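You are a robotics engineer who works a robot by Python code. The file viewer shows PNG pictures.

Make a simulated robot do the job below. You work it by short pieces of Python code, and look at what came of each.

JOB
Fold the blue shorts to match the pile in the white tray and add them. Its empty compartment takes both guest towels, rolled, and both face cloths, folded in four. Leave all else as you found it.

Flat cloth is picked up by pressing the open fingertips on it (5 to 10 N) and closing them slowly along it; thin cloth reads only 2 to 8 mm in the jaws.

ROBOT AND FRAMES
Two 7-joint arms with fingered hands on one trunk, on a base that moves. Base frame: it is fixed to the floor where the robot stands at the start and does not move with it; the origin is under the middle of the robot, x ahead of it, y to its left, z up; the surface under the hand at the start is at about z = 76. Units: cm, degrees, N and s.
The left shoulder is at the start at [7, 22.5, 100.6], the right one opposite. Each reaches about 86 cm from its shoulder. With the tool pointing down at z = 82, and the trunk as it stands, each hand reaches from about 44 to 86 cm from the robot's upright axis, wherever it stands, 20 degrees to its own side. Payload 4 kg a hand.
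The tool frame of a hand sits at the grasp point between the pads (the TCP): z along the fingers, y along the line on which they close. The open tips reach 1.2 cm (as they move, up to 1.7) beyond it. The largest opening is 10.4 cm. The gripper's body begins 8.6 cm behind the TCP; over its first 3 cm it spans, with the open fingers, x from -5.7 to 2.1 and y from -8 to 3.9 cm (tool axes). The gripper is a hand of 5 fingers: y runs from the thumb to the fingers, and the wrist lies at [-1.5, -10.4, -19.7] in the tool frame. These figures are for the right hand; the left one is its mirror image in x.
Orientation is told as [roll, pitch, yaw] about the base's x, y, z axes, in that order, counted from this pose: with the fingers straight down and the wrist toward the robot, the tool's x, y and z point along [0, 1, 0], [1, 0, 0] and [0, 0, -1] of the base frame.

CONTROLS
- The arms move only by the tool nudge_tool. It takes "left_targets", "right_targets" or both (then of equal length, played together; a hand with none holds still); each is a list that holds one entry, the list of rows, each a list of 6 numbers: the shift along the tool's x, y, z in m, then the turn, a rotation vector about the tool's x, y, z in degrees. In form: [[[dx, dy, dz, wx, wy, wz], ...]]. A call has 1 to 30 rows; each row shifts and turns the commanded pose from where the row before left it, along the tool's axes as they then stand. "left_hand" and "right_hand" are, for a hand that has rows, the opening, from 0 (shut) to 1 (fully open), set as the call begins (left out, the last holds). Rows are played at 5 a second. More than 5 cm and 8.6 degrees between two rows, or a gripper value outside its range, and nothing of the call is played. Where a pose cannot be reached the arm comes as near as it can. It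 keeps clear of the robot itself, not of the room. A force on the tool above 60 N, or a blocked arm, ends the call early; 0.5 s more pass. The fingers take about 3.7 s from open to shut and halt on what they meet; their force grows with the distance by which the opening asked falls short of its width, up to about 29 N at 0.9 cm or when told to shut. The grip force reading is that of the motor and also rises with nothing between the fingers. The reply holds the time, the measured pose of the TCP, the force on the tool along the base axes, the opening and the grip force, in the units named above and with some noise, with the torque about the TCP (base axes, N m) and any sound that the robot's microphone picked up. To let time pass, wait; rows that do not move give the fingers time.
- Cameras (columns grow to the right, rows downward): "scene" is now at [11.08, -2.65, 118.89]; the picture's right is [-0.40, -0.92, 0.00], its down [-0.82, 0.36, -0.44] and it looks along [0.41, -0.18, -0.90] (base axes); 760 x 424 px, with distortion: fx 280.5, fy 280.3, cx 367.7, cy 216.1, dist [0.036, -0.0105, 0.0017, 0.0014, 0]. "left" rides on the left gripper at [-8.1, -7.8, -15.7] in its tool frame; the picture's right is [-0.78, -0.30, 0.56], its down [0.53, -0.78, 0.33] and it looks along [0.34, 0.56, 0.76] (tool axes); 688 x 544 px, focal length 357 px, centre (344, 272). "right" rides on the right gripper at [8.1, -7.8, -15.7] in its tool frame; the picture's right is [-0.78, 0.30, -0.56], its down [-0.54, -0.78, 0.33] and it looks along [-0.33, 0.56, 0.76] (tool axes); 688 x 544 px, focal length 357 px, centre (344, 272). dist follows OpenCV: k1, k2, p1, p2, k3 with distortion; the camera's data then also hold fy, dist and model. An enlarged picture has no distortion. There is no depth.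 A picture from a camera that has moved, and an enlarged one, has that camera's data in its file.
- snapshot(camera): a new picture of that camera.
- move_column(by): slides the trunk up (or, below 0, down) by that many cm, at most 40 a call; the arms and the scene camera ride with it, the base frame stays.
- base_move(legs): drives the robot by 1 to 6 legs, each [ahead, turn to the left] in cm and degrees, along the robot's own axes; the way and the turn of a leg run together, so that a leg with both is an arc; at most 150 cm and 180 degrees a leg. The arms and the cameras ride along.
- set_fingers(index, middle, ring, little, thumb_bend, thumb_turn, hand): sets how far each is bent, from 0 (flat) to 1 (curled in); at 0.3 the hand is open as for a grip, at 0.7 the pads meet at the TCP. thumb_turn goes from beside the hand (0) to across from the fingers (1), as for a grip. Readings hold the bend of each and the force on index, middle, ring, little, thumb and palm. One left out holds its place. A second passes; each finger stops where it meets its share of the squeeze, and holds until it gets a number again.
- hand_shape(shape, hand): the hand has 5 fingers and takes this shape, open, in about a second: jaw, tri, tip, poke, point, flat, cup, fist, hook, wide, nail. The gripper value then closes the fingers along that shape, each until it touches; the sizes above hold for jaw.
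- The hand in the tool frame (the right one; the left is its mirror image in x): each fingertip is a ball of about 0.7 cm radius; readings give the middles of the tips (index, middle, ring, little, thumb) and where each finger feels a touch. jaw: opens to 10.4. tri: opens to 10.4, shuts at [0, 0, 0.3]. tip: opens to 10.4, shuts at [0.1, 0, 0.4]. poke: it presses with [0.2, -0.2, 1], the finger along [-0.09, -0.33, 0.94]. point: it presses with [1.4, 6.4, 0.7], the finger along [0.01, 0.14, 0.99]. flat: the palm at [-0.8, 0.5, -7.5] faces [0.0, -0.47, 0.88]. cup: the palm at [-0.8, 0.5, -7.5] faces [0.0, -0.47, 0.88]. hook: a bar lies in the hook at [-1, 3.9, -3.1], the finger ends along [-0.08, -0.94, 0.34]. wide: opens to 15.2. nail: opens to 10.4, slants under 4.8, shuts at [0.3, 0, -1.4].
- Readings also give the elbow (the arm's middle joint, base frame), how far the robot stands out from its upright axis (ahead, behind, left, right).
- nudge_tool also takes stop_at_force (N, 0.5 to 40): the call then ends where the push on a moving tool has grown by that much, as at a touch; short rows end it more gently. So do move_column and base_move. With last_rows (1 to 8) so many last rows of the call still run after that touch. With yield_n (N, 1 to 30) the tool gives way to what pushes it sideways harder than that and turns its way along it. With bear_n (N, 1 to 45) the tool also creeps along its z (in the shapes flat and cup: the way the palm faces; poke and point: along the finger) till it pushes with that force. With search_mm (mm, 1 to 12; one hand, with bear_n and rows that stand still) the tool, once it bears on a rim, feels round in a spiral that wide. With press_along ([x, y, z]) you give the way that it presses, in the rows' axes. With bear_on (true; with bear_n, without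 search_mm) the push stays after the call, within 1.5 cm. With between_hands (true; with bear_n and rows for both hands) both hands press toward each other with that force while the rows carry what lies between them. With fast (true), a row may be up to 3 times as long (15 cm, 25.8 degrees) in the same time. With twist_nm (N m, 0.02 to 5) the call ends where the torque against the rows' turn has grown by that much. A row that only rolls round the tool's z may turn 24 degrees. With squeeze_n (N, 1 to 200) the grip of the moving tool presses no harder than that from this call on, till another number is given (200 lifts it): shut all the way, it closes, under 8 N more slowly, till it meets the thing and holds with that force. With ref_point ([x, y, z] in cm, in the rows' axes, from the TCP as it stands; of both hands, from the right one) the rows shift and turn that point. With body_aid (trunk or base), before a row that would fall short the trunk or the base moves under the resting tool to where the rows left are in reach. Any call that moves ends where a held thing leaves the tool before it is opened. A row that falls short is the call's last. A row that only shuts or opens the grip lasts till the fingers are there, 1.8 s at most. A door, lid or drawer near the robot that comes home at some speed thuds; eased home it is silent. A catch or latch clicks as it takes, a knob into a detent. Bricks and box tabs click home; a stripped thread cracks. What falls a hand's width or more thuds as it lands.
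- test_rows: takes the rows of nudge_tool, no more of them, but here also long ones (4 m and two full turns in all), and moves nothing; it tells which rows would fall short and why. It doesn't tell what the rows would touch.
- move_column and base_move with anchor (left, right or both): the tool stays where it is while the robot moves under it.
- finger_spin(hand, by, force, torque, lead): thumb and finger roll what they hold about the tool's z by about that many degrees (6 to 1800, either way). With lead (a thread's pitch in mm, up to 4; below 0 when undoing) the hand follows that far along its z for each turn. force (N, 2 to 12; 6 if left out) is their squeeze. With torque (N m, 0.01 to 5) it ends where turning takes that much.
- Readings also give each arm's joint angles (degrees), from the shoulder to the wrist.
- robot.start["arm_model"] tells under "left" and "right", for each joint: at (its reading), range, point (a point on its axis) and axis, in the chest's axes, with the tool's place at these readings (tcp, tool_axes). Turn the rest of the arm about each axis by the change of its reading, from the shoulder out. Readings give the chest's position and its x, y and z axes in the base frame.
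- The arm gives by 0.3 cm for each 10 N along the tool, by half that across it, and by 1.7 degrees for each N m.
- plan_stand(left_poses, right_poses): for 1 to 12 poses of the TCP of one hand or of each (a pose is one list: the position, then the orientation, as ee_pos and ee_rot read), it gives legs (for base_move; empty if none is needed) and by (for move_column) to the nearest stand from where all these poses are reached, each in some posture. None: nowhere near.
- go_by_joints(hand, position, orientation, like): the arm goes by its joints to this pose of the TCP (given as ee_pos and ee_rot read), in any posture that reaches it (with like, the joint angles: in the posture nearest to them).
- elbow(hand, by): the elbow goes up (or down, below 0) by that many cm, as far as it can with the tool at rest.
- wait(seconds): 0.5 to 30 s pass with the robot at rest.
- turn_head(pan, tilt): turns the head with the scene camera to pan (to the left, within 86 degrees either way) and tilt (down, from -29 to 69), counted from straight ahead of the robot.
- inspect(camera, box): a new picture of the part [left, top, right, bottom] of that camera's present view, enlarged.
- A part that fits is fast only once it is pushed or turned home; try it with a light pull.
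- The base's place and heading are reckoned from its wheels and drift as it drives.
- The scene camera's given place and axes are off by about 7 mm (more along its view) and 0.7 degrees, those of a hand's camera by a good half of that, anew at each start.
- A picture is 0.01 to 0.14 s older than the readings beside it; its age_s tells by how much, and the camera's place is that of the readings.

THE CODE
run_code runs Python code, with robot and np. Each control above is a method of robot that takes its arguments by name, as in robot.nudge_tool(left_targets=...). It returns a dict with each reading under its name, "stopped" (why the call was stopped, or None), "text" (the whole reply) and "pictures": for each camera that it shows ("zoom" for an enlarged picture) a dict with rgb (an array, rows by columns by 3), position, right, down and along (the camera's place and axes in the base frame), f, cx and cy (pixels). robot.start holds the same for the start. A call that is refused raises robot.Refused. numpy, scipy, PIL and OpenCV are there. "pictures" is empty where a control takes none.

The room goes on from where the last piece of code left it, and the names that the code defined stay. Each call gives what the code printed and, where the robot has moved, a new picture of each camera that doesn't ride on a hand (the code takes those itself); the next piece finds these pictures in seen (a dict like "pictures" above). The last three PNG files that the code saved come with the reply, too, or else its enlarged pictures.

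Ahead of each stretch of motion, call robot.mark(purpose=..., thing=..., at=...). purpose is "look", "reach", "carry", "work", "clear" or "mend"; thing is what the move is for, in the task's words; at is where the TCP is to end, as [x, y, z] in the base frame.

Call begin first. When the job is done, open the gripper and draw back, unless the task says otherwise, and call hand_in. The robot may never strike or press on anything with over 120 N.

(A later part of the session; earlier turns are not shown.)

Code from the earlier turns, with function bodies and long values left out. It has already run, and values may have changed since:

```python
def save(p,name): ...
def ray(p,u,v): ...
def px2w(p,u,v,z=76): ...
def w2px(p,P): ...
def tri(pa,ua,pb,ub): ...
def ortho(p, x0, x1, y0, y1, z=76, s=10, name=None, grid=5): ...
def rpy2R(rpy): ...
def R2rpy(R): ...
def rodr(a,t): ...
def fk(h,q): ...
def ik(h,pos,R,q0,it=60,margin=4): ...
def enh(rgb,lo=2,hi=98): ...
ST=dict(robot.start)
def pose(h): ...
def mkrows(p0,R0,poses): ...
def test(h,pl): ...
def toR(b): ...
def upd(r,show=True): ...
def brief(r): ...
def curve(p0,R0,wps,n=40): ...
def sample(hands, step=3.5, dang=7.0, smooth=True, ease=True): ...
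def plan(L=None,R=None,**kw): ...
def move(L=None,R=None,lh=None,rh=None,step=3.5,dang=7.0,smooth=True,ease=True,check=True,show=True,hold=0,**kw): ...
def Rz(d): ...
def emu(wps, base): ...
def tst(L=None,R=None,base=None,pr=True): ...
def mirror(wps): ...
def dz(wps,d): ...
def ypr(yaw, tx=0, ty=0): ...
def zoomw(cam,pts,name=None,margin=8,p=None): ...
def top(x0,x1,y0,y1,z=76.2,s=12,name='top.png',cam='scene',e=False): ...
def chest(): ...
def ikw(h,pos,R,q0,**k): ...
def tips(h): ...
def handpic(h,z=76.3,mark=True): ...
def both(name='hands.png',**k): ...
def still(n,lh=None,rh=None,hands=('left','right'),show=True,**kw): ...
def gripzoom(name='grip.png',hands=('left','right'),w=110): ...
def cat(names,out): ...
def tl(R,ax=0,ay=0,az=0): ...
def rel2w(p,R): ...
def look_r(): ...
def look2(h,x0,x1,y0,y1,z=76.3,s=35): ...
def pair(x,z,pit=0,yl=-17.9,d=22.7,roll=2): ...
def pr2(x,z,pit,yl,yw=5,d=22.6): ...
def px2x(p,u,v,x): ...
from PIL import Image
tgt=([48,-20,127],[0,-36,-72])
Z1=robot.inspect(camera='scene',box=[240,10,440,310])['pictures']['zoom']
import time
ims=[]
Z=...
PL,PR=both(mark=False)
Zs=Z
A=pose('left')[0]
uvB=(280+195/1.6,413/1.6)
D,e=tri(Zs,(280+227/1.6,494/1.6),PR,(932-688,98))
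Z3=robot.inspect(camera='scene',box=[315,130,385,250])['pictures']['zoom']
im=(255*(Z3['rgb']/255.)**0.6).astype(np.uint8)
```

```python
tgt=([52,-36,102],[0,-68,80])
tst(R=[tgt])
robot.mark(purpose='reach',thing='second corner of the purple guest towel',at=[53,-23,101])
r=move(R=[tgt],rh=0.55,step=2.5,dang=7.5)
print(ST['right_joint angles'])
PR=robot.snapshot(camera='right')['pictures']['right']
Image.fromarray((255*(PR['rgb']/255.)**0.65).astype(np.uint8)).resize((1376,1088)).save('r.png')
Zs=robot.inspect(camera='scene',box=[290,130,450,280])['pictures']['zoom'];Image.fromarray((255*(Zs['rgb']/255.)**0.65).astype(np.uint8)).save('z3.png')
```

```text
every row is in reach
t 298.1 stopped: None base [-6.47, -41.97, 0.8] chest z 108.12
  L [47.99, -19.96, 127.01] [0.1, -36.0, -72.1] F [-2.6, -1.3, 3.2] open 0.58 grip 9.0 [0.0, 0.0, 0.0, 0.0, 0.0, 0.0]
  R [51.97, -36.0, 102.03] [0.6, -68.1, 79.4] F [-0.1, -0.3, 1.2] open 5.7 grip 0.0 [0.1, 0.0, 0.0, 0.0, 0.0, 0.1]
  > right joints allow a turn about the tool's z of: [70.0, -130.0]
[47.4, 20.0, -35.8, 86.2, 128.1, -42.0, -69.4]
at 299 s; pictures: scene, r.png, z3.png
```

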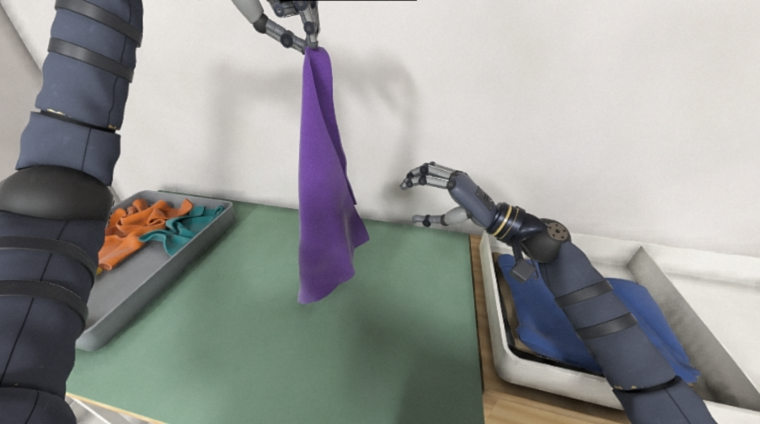

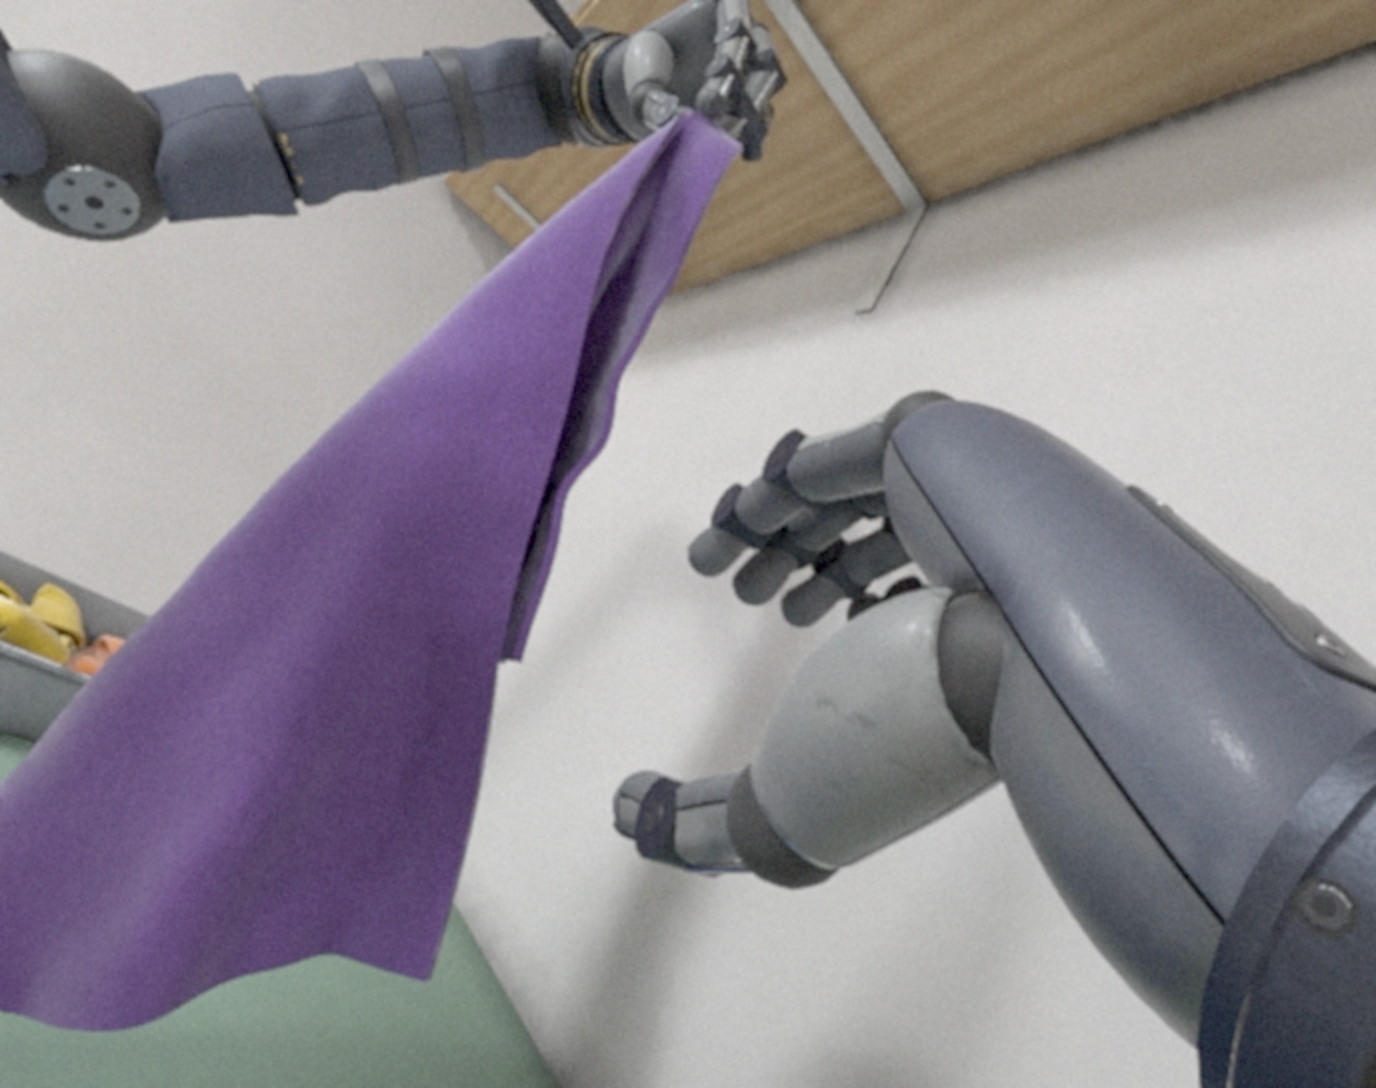

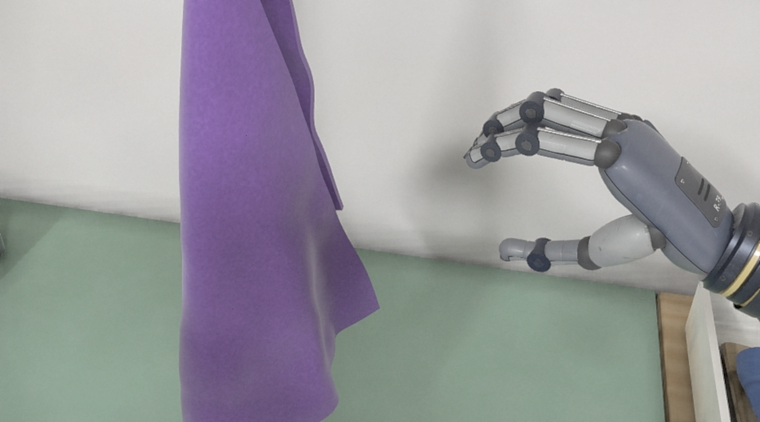

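```python
Zr=robot.inspect(camera='right',box=[190,180,350,380])['pictures']['zoom'];Image.fromarray((255*(Zr['rgb']/255.)**0.55).astype(np.uint8)).resize((1376,1088)).save('r.png')
Zs2=robot.inspect(camera='scene',box=[325,140,385,250])['pictures']['zoom'];Image.fromarray((255*(Zs2['rgb']/255.)**0.55).astype(np.uint8)).resize((1520,844)).save('z3.png')
B,e=tri(Zs,(342,209),PR,(521/2,659/2));print('B',B.round(1),e,np.linalg.norm(B-A))
D,e=tri(Zs,(379,308),PR,(431/2,979/2));print('D',D.round(1),e,np.linalg.norm(D-A))
def curve3d(pa,ca,pb,cb,n=200):
    cb=np.array(cb,float);t=np.linspace(0,len(cb)-1,n);cbi=np.stack([np.interp(t,range(len(cb)),cb[:,i]) for i in (0,1)],1)
    out=[]
    for u in ca:
        res=[tri(pa,u,pb,v) for v in cbi];k=int(np.argmin([r[1] for r in res]));out.append(np.r_[res[k][0],res[k][1]])
    return np.array(out)
print('D edge\n',curve3d(PR,[(x/2,y/2) for x,y in [(580,350),(555,460),(520,575),(498,660),(488,750),(460,880)]],Zs,[(262,0),(292,75),(315,140),(336,210),(350,245),(366,272),(379,308)]).round(1))
print('B edge\n',curve3d(PR,[(x/2,y/2) for x,y in [(620,380),(607,440),(565,500),(548,575)]],Zs,[(293,0),(303,50),(313,78),(315,125),(330,168),(342,209)]).round(1))
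```

```text
B [ 52.1 -25.4  99.8] 0.4646239236206686 27.99954647397972
D [ 54.6 -27.4  89.1] 0.40032931187056076 39.19245355832455
D edge
 [[ 48.2 -23.4 112.2   0. ]
 [ 49.6 -24.1 107.5   0. ]
 [ 50.7 -24.8 102.8   0. ]
 [ 51.6 -25.1  99.6   0. ]
 [ 53.1 -25.3  96.5   0. ]
 [ 54.2 -26.5  92.2   0. ]]
B edge
 [[ 50.2 -23.7 112.2   0. ]
 [ 51.1 -24.  109.6   0. ]
 [ 50.9 -24.1 106.4   0. ]
 [ 51.8 -24.5 103.4   0. ]]
at 299 s; pictures: r.png, z3.png
```

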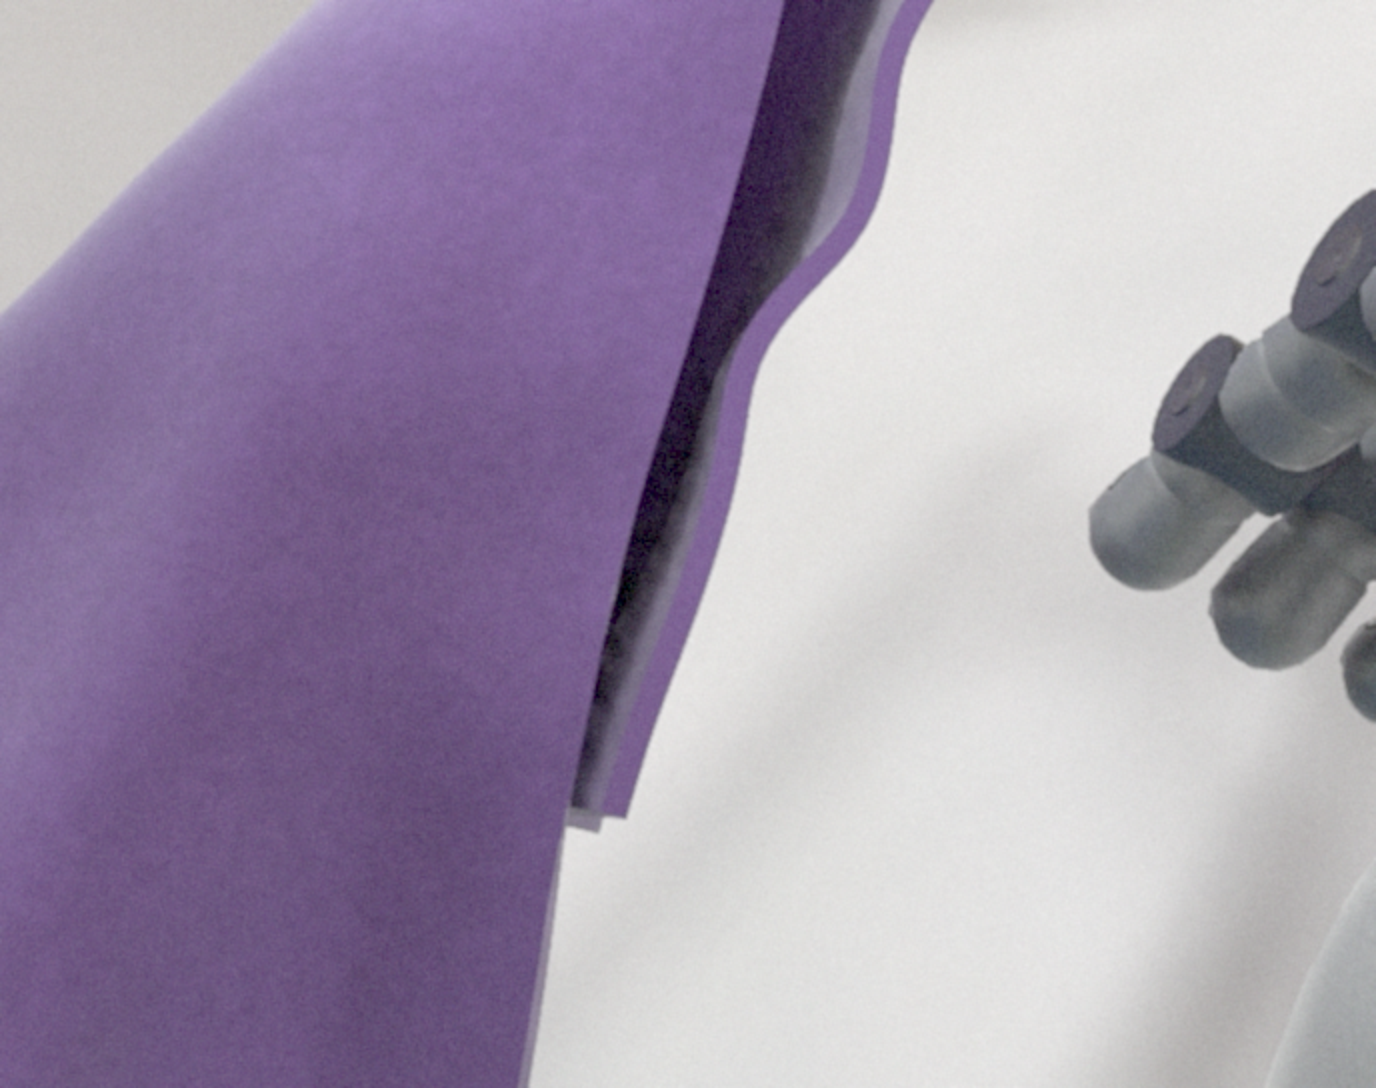

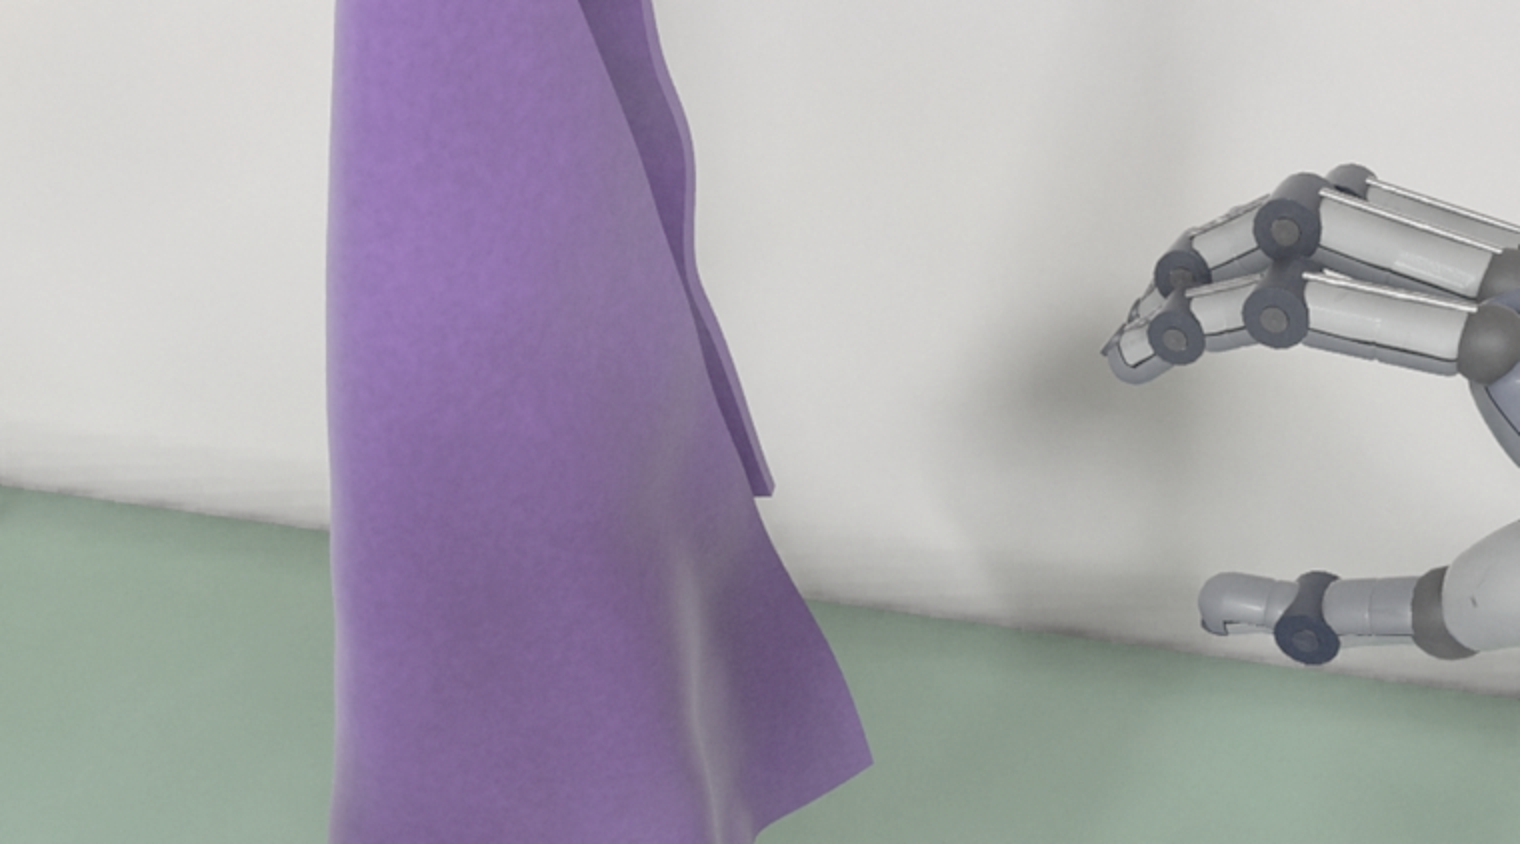

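```python
Rg=rpy2R([0,-74,86])
th=np.array([0,-2.35,0.3])
def tcp_for(thumb,R=Rg): return np.array(thumb,float)-R@th
w=[(tcp_for([49.0,-28.5,112.0]),Rg),(tcp_for([49.2,-24.5,111.9]),Rg),(tcp_for([49.3,-21.6,111.3]),Rg)]
print([x[0].round(1) for x in w])
r=move(R=w,rh=0.3,step=1.5)
PR=robot.snapshot(camera='right')['pictures']['right']
Image.fromarray((255*(PR['rgb']/255.)**0.65).astype(np.uint8)).resize((1032,816)).save('r.png')
Zs=robot.inspect(camera='scene',box=[290,90,420,230])['pictures']['zoom'];Image.fromarray((255*(Zs['rgb']/255.)**0.65).astype(np.uint8)).resize((1520,844)).save('z3.png')
```

```text
[array([ 49. , -28.1, 114.3]), array([ 49.2, -24.1, 114.2]), array([ 49.3, -21.2, 113.6])]
t 302.4 stopped: None base [-6.47, -41.97, 0.8] chest z 108.21
  L [47.98, -19.97, 126.99] [0.1, -36.0, -72.1] F [-2.4, -1.3, 2.6] open 0.58 grip 9.0 [0.0, 0.0, 0.2, 0.1, 0.0, 0.0]
  R [49.32, -21.24, 113.56] [-0.3, -73.7, 86.3] F [0.2, -0.5, 1.7] open 2.92 grip 0.1 [0.1, 0.0, 0.0, 0.1, 0.0, 0.0]
  > right joints allow a turn about the tool's z of: [60.0, -120.0]
at 304 s; pictures: scene, r.png, z3.png
```

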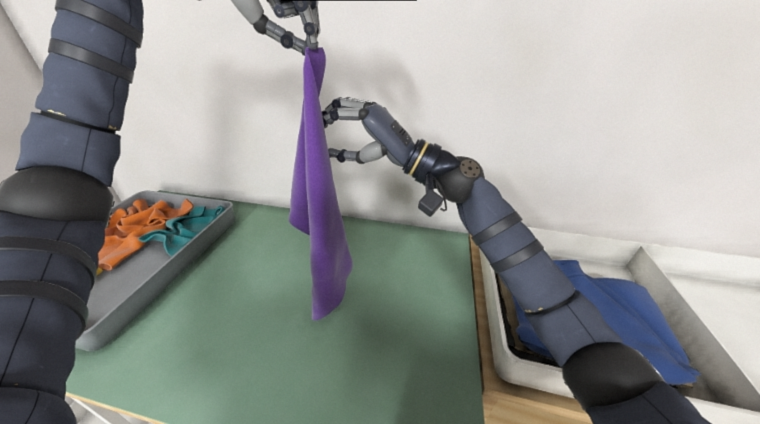

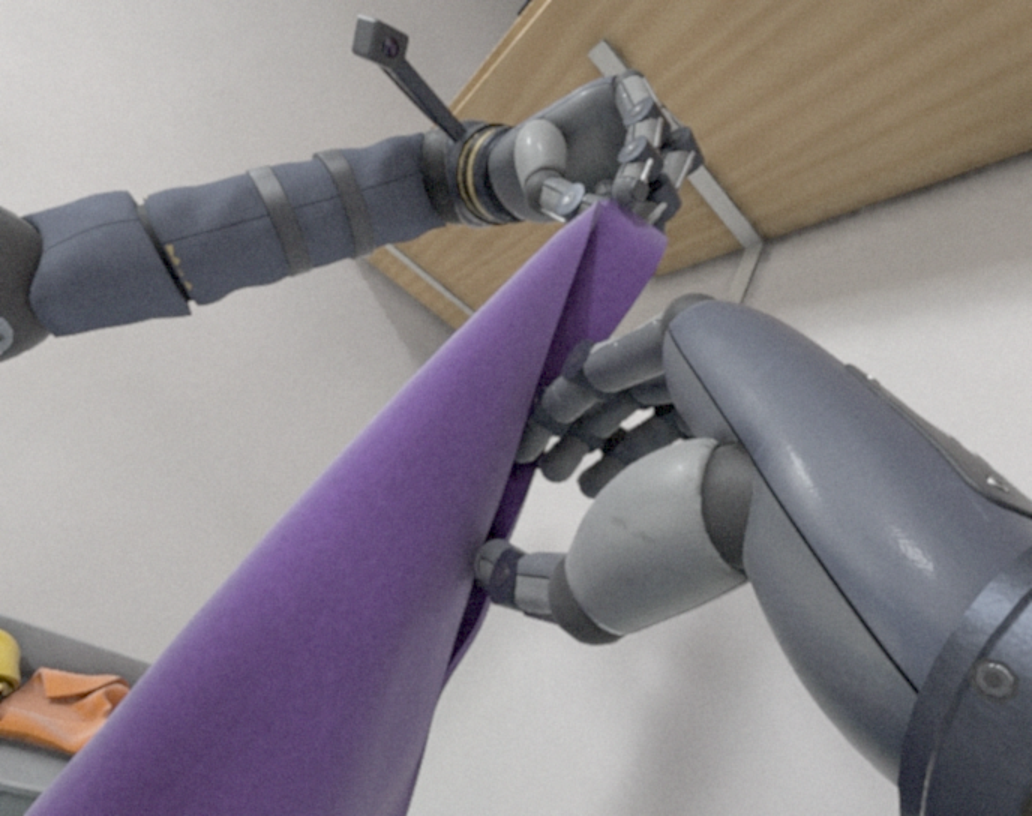

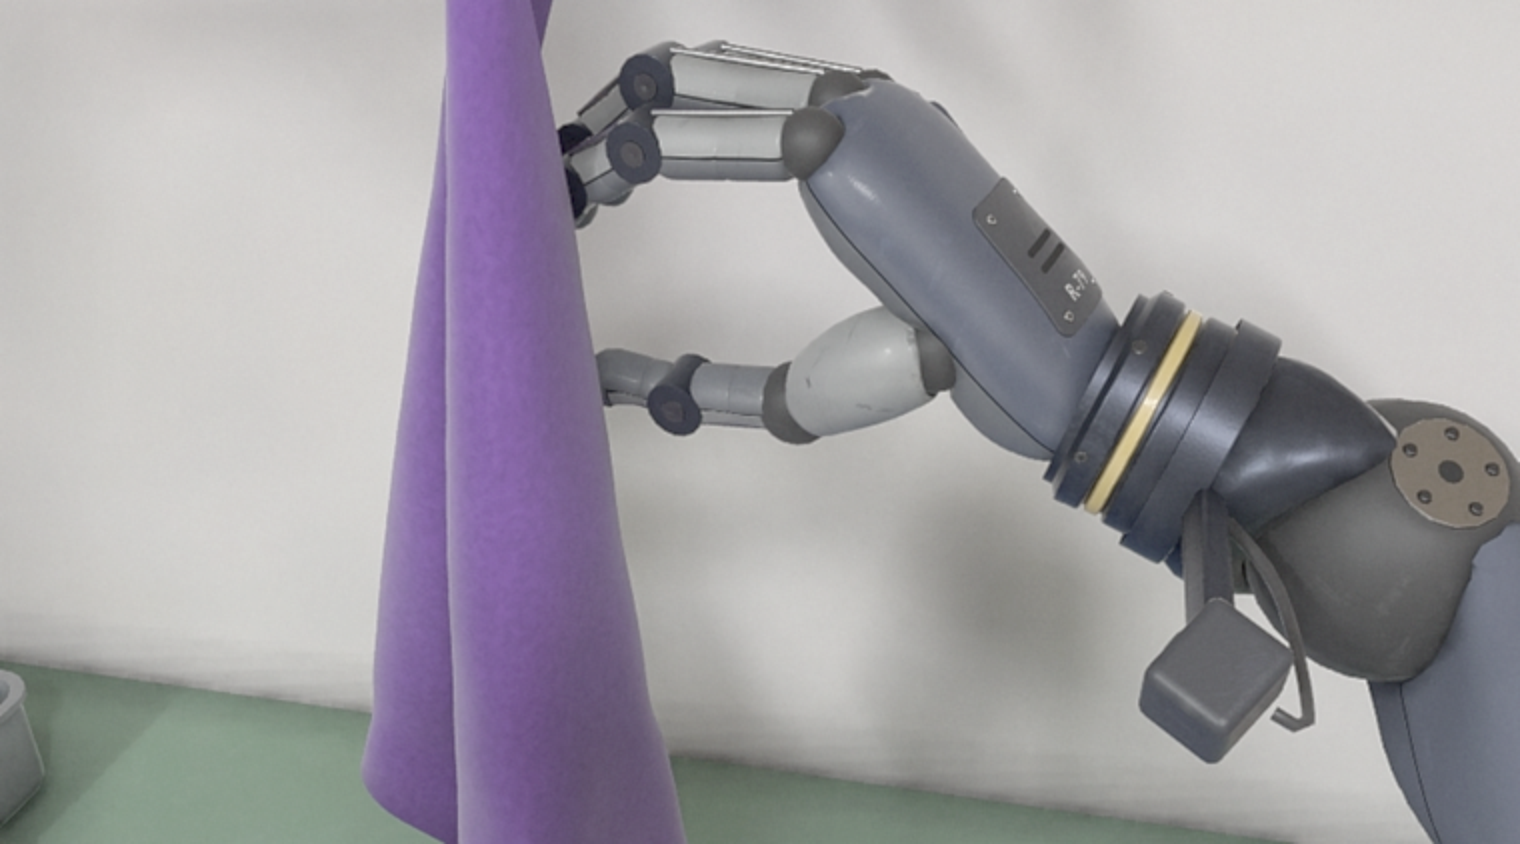

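```python
Rg=ypr(0,72,0);print(R2rpy(Rg),Rg.round(2))
w=[([50,-27.5,113.2],rpy2R([10,-70,75])),([51.2,-30.5,113.0],Rg)]
tst(R=w)
robot.mark(purpose='mend',thing='second corner of the purple guest towel',at=[51.2,-30.5,113])
r=move(R=w,step=1.5,dang=8,hold=4)
print(ST['right_joint angles'])
time.sleep(1.5)
PR=robot.snapshot(camera='right')['pictures']['right']
Image.fromarray((255*(PR['rgb']/255.)**0.65).astype(np.uint8)).resize((1376,1088)).save('r.png')
Zs=robot.inspect(camera='scene',box=[290,90,420,260])['pictures']['zoom'];Image.fromarray((255*(Zs['rgb']/255.)**0.65).astype(np.uint8)).resize((1520,844)).save('z3.png')
```

```text
[72.  0.  0.] [[ 0.    1.    0.  ]
 [ 0.31  0.    0.95]
 [ 0.95  0.   -0.31]]
every row is in reach
t 311.7 stopped: None base [-6.47, -41.97, 0.8] chest z 108.22
  L [48.0, -19.96, 126.99] [0.0, -36.0, -72.0] F [-2.1, -2.0, 3.2] open 0.58 grip 9.0 [0.1, 0.0, 0.0, 0.0, 0.1, 0.1]
  R [51.18, -30.45, 112.97] [72.1, -0.3, -0.1] F [1.5, 1.9, 1.3] open 2.92 grip 0.0 [0.0, 0.1, 0.0, 0.0, 0.0, 0.1]
  > right joints allow a turn about the tool's z of: [140.0, -360.0]
[134.8, 19.6, -130.7, 102.8, 165.0, 13.3, 46.5]
at 315 s; pictures: scene, r.png, z3.png
```

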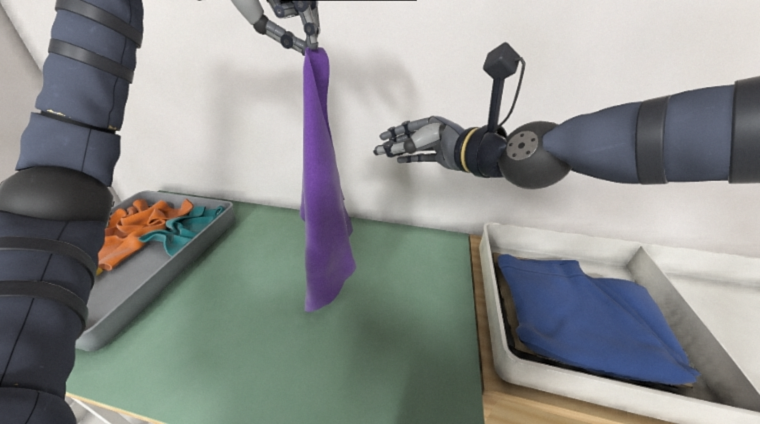

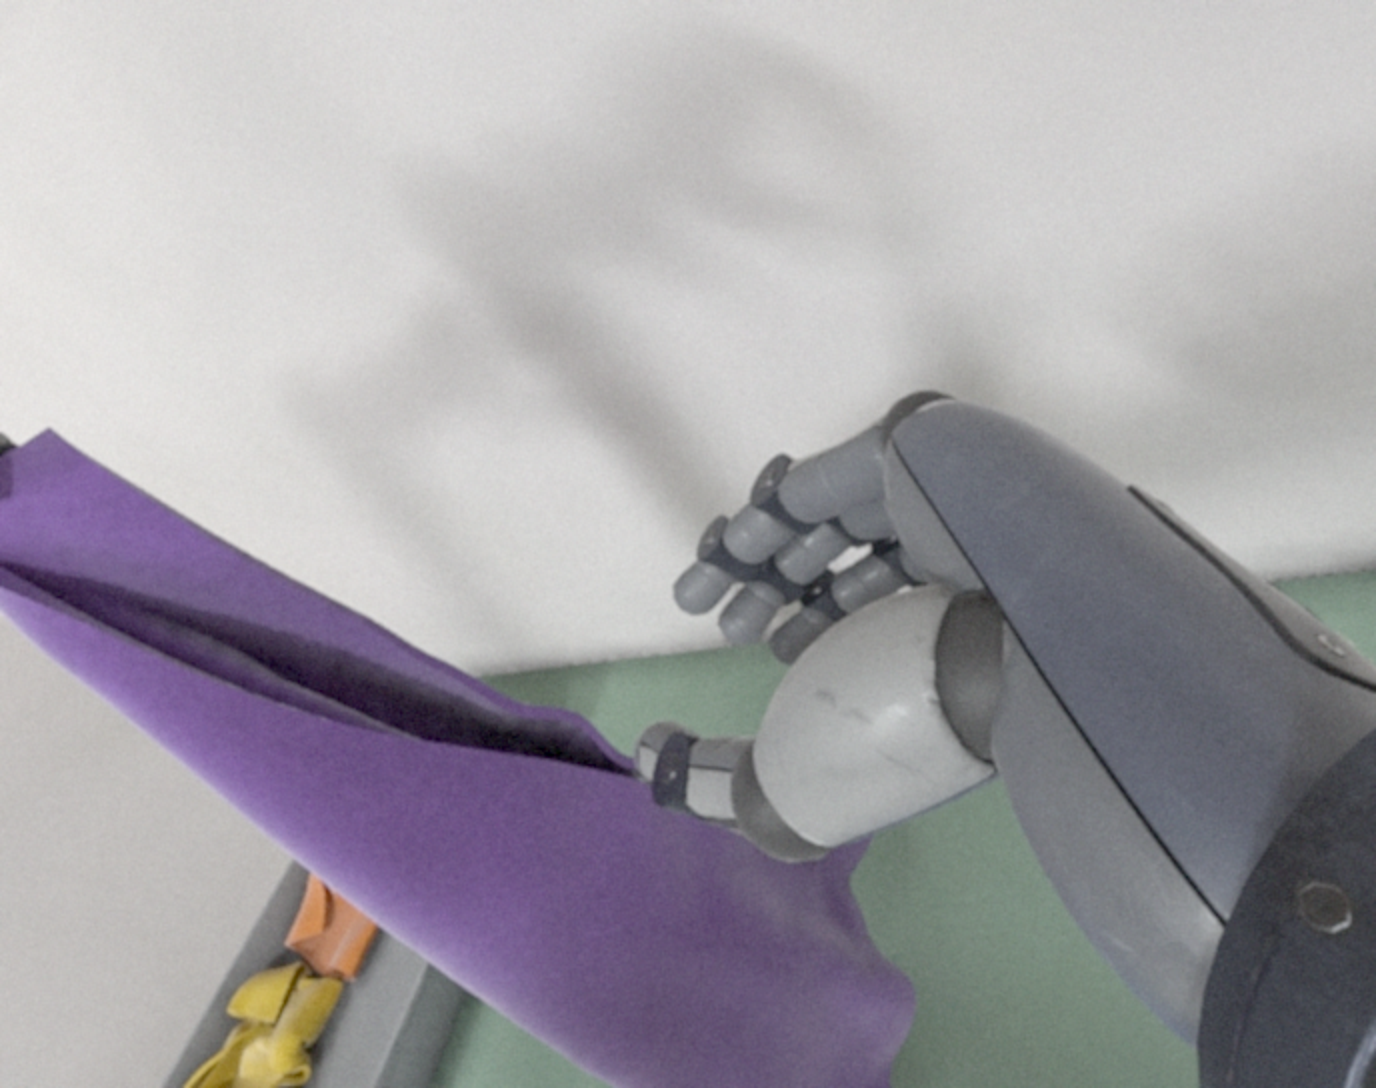

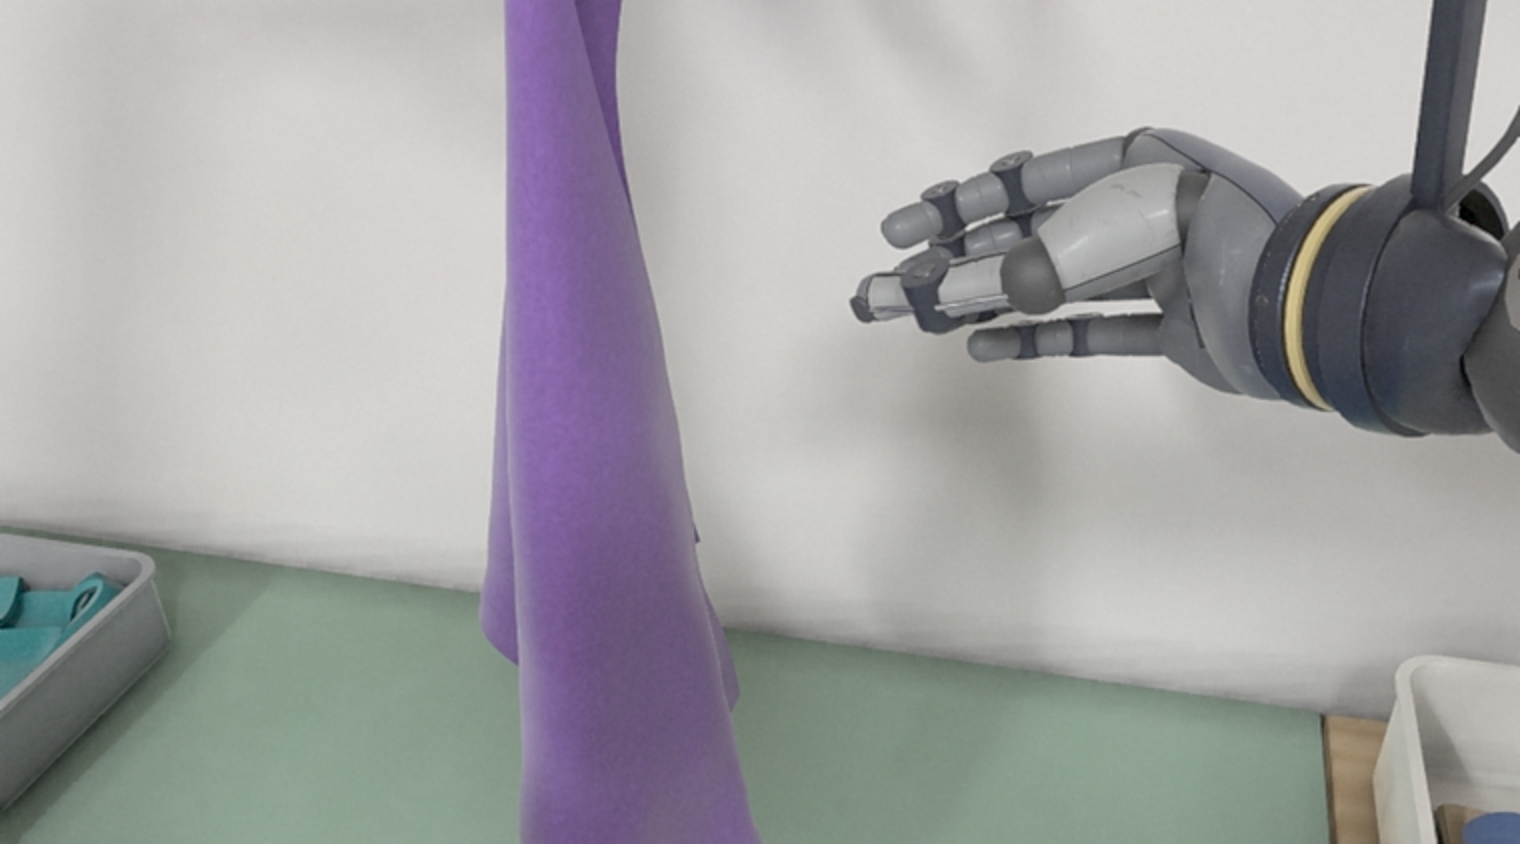

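```python
time.sleep(2)
Zr=robot.inspect(camera='right',box=[40,220,440,480])['pictures']['zoom']
Image.fromarray((255*(Zr['rgb']/255.)**0.6).astype(np.uint8)).resize((1376,1088)).save('r.png')
Zs=robot.inspect(camera='scene',box=[290,50,400,260])['pictures']['zoom'];Image.fromarray((255*(Zs['rgb']/255.)**0.65).astype(np.uint8)).resize((1520,844)).save('z3.png')
PL=robot.snapshot(camera='left')['pictures']['left'];Image.fromarray((255*(PL['rgb']/255.)**0.65).astype(np.uint8)).save('l.png')
print(Zr['rgb'].shape,Zs['rgb'].shape,Zr['position'])
```

```text
(544, 688, 3) (422, 760, 3) [ 43.26 -42.89 125.44]
at 318 s; pictures: r.png, z3.png, l.png
```

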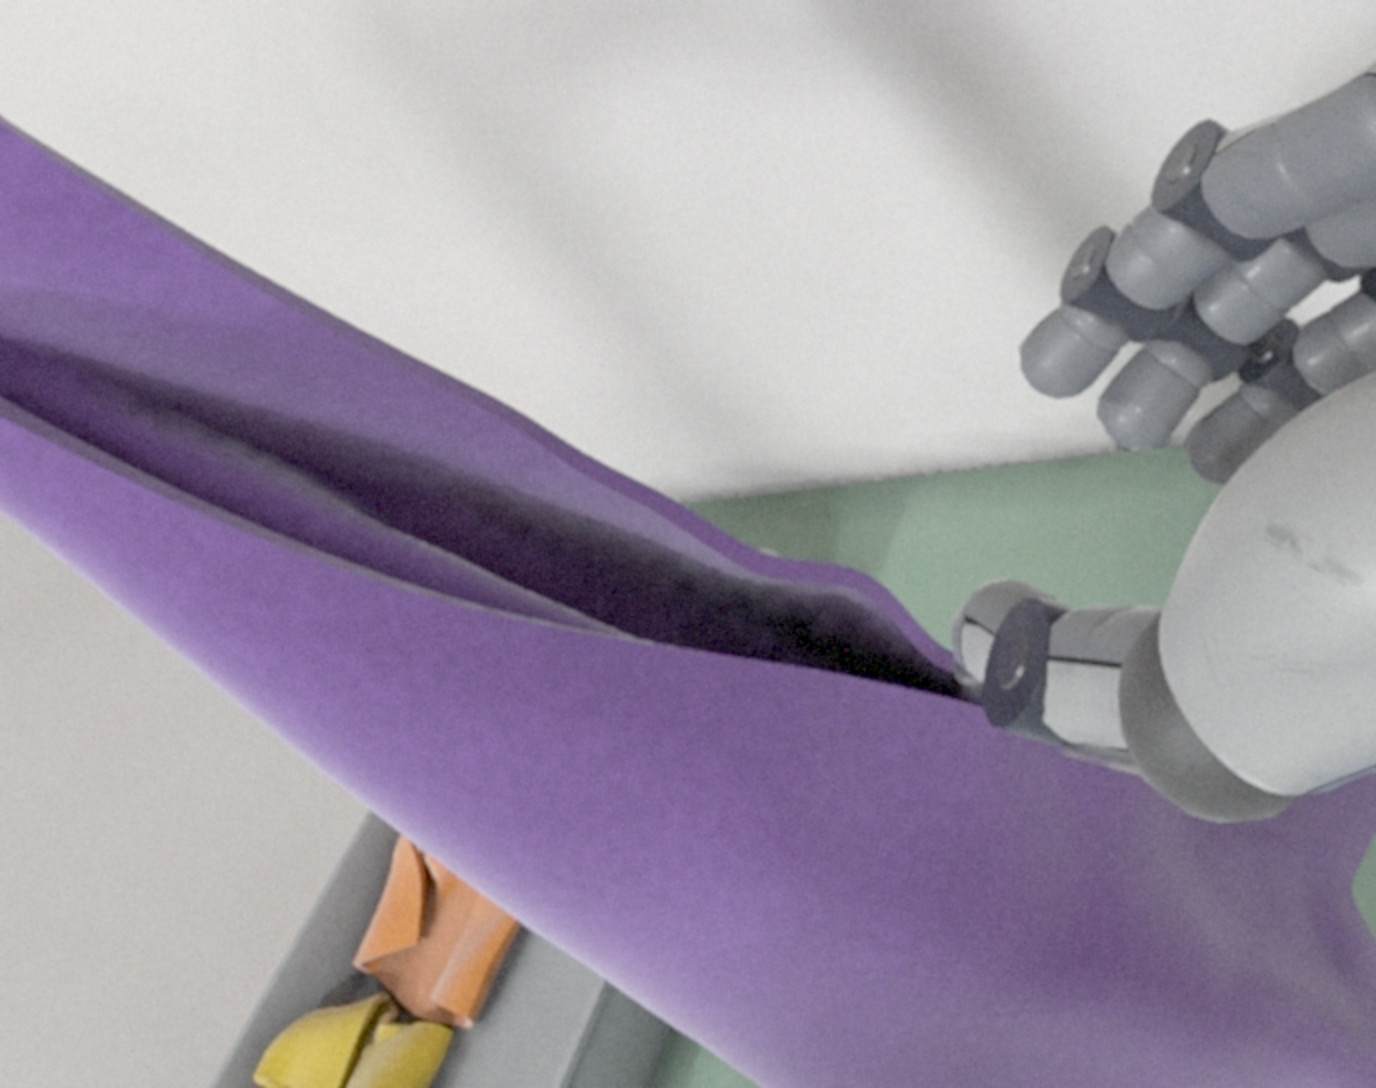

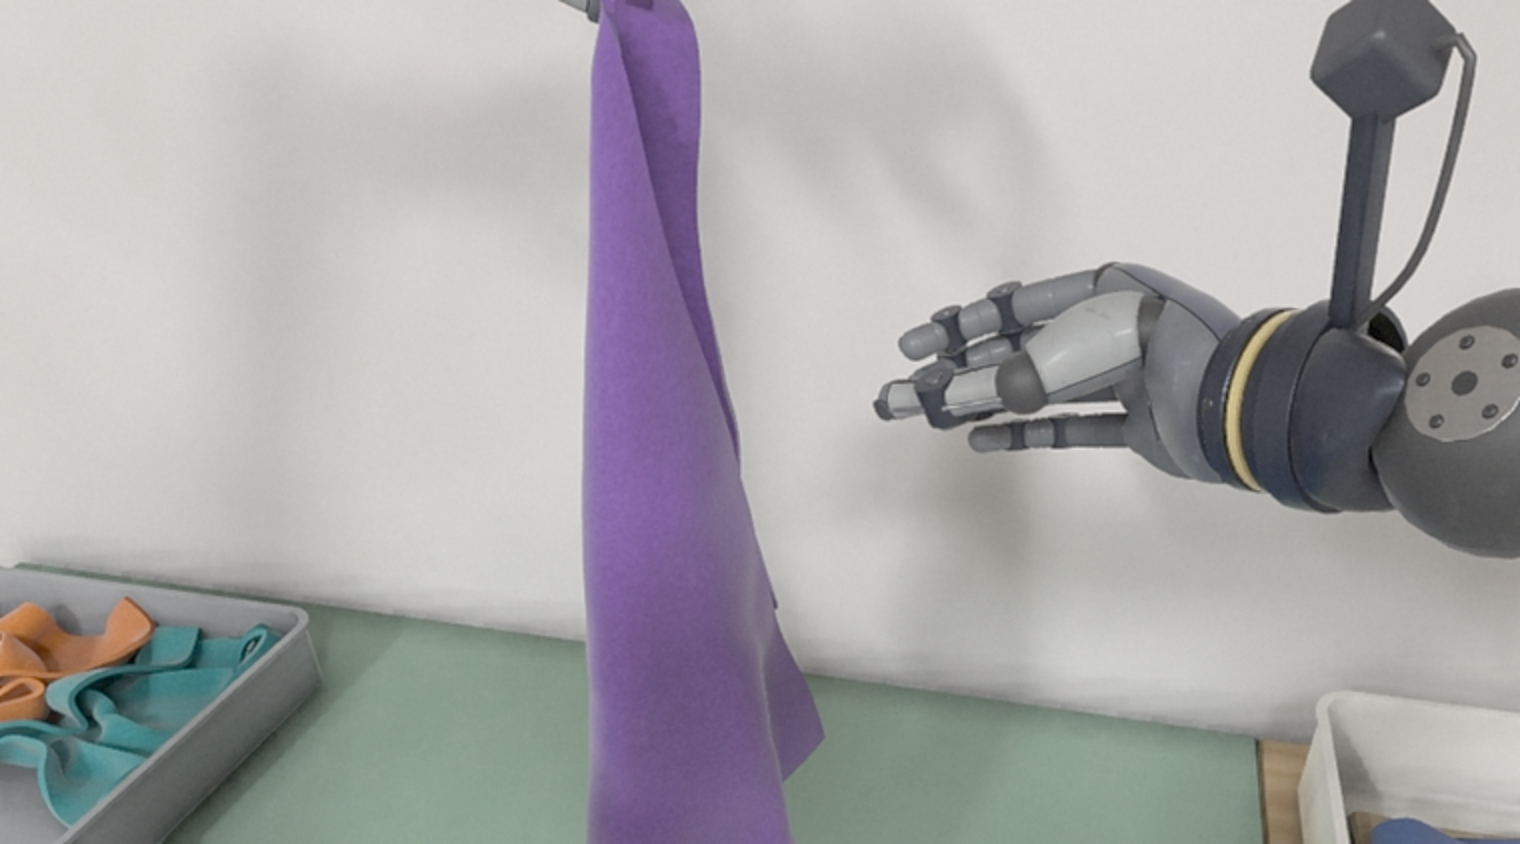

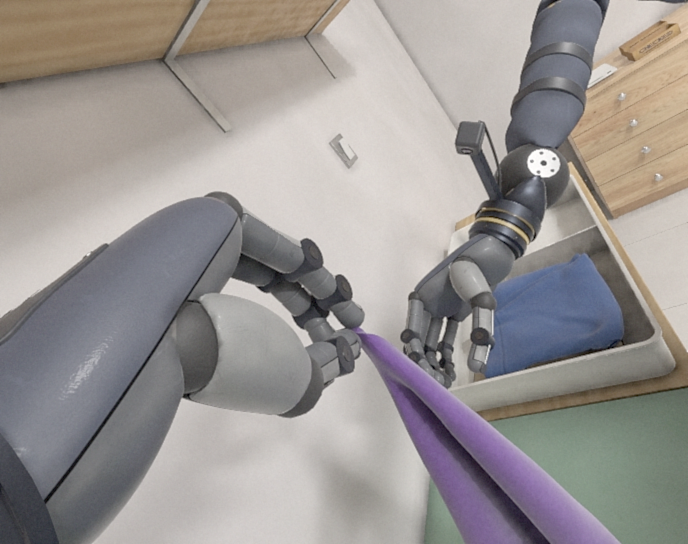

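```python
h=lambda L:[(x/2,y/2) for x,y in L]
De=curve3d(Zr,h([(0,400),(200,500),(400,585),(640,642),(800,668),(960,697)]),Zs,h([(612,30),(630,90),(655,210),(685,310),(715,390),(738,460),(755,540),(775,610)]))
Be=curve3d(Zr,h([(0,118),(250,268),(500,400),(690,510),(860,575),(950,650)]),Zs,h([(698,30),(701,100),(696,210),(706,300),(722,375),(738,440),(742,480),(777,605)]))
print(De.round(1));print(Be.round(1));print(tips('right').round(1))
for x in (51,52,53): print(px2x(Zs,777/2,607/2,x).round(1))
```

```text
[[ 47.1 -21.3 123.2   0. ]
 [ 47.1 -21.6 120.5   0. ]
 [ 47.3 -22.1 117.5   0. ]
 [ 48.3 -22.7 113.5   0. ]
 [ 49.3 -23.1 110.2   0. ]
 [ 50.6 -23.3 106.    0. ]]
[[ 4.970e+01 -2.280e+01  1.254e+02  4.000e-01]
 [ 5.000e+01 -2.250e+01  1.221e+02  1.000e-01]
 [ 5.080e+01 -2.180e+01  1.177e+02  1.000e-01]
 [ 5.100e+01 -2.210e+01  1.134e+02  0.000e+00]
 [ 5.190e+01 -2.240e+01  1.092e+02  0.000e+00]
 [ 5.150e+01 -2.280e+01  1.064e+02  0.000e+00]]
[[ 53.3 -29.9 113.5]
 [ 53.5 -30.5 111.8]
 [ 53.5 -31.3 110.4]
 [ 53.7 -32.9 109.3]
 [ 48.9 -30.2 112.8]]
[ 51.  -24.2 100.9]
[ 52.  -23.9 100.2]
[ 53.  -23.5  99.5]
at 318 s; pictures: none, as the robot has not moved
```

```python
Rg=ypr(0,72,0)
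w=[(tcp_for([49.7,-25.5,113.8],Rg),Rg),(tcp_for([49.7,-20.6,112.8],Rg),Rg)]
robot.mark(purpose='reach',thing='second corner of the purple guest towel',at=[52.3,-22,102])
r=move(R=w,step=1.2)
def pics(box=[290,90,420,260]):
    global Zr,Zs,PR
    Zr=robot.inspect(camera='right',box=[180,220,480,460])['pictures']['zoom']
    Image.fromarray((255*(Zr['rgb']/255.)**0.6).astype(np.uint8)).resize((1032,816)).save('r.png')
    Zs=robot.inspect(camera='scene',box=box)['pictures']['zoom'];Image.fromarray((255*(Zs['rgb']/255.)**0.65).astype(np.uint8)).resize((1140,633)).save('z3.png')
pics()
print(ST['right_joint angles'])
```

```text
t 320.3 stopped: None base [-6.47, -41.97, 0.8] chest z 108.18
  L [48.0, -19.94, 126.99] [0.0, -36.0, -72.0] F [-2.5, -3.2, 4.4] open 0.58 grip 9.3 [0.0, 0.0, 0.0, 0.0, 0.0, 0.1]
  R [52.09, -20.91, 112.89] [71.9, 0.1, 0.0] F [1.1, 0.1, 0.8] open 2.92 grip 0.2 [0.0, 0.1, 0.0, 0.0, 0.1, 0.0]
  > right joints allow a turn about the tool's z of: [110.0, -140.0]
[136.2, 0.5, -134.0, 90.3, 162.0, 14.8, 63.6]
at 322 s; pictures: scene, r.png, z3.png
```

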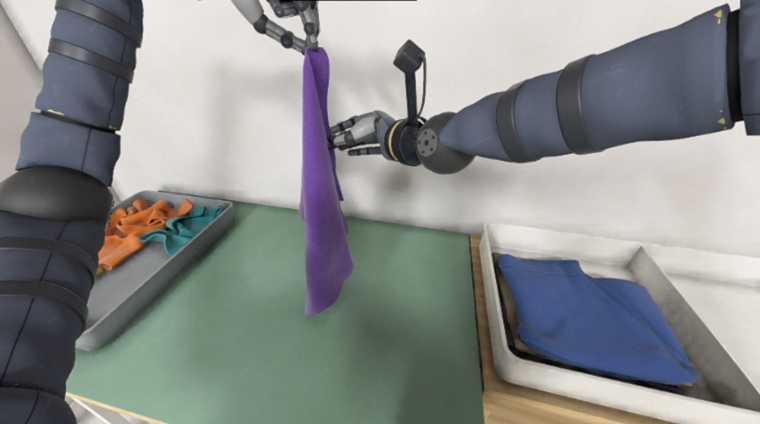

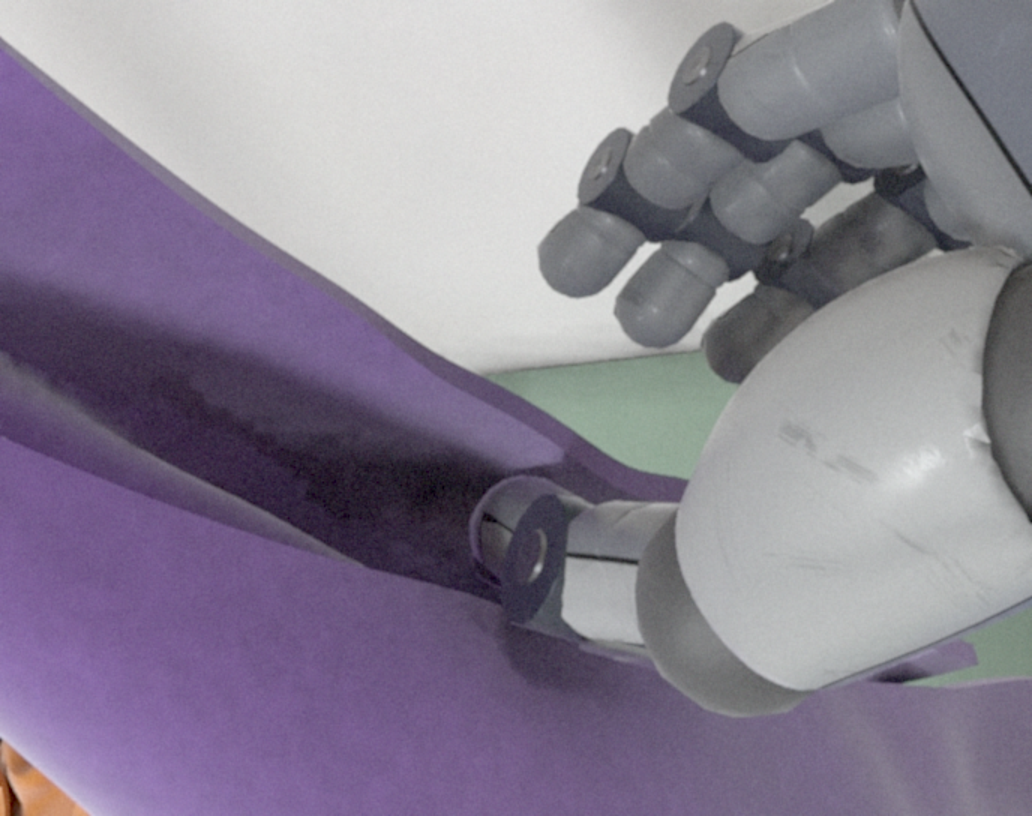

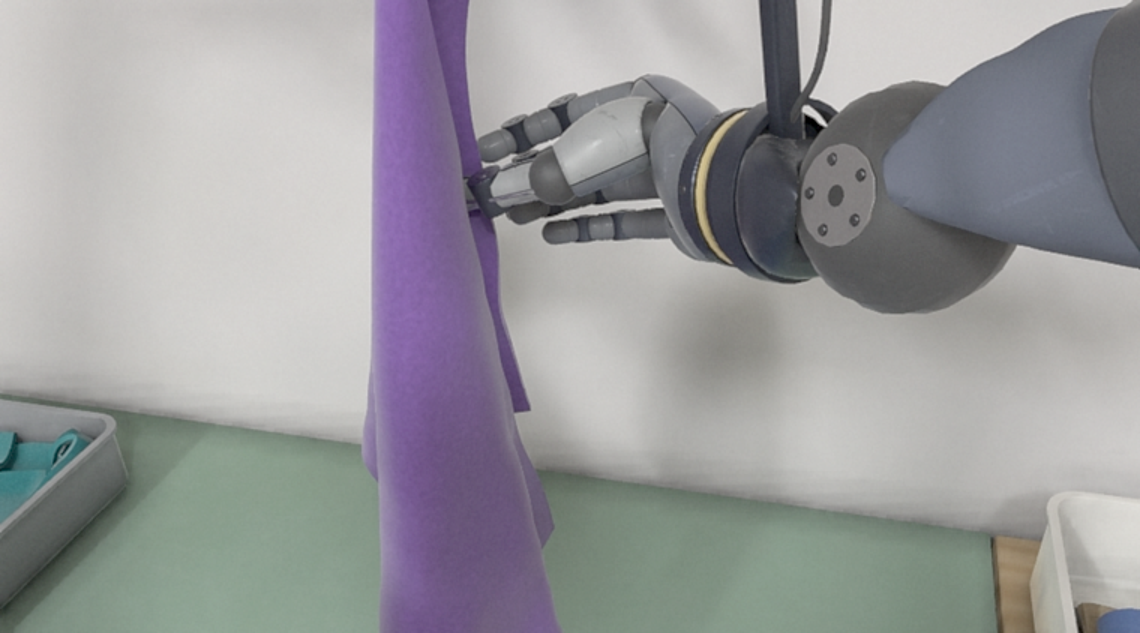

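```python
time.sleep(2.5);pics();print(tips('right').round(1))
```

```text
[[ 54.2 -20.3 113.4]
 [ 54.4 -20.9 111.7]
 [ 54.4 -21.8 110.3]
 [ 54.6 -23.4 109.2]
 [ 49.8 -20.6 112.8]]
at 324 s; pictures: r.png, z3.png
```

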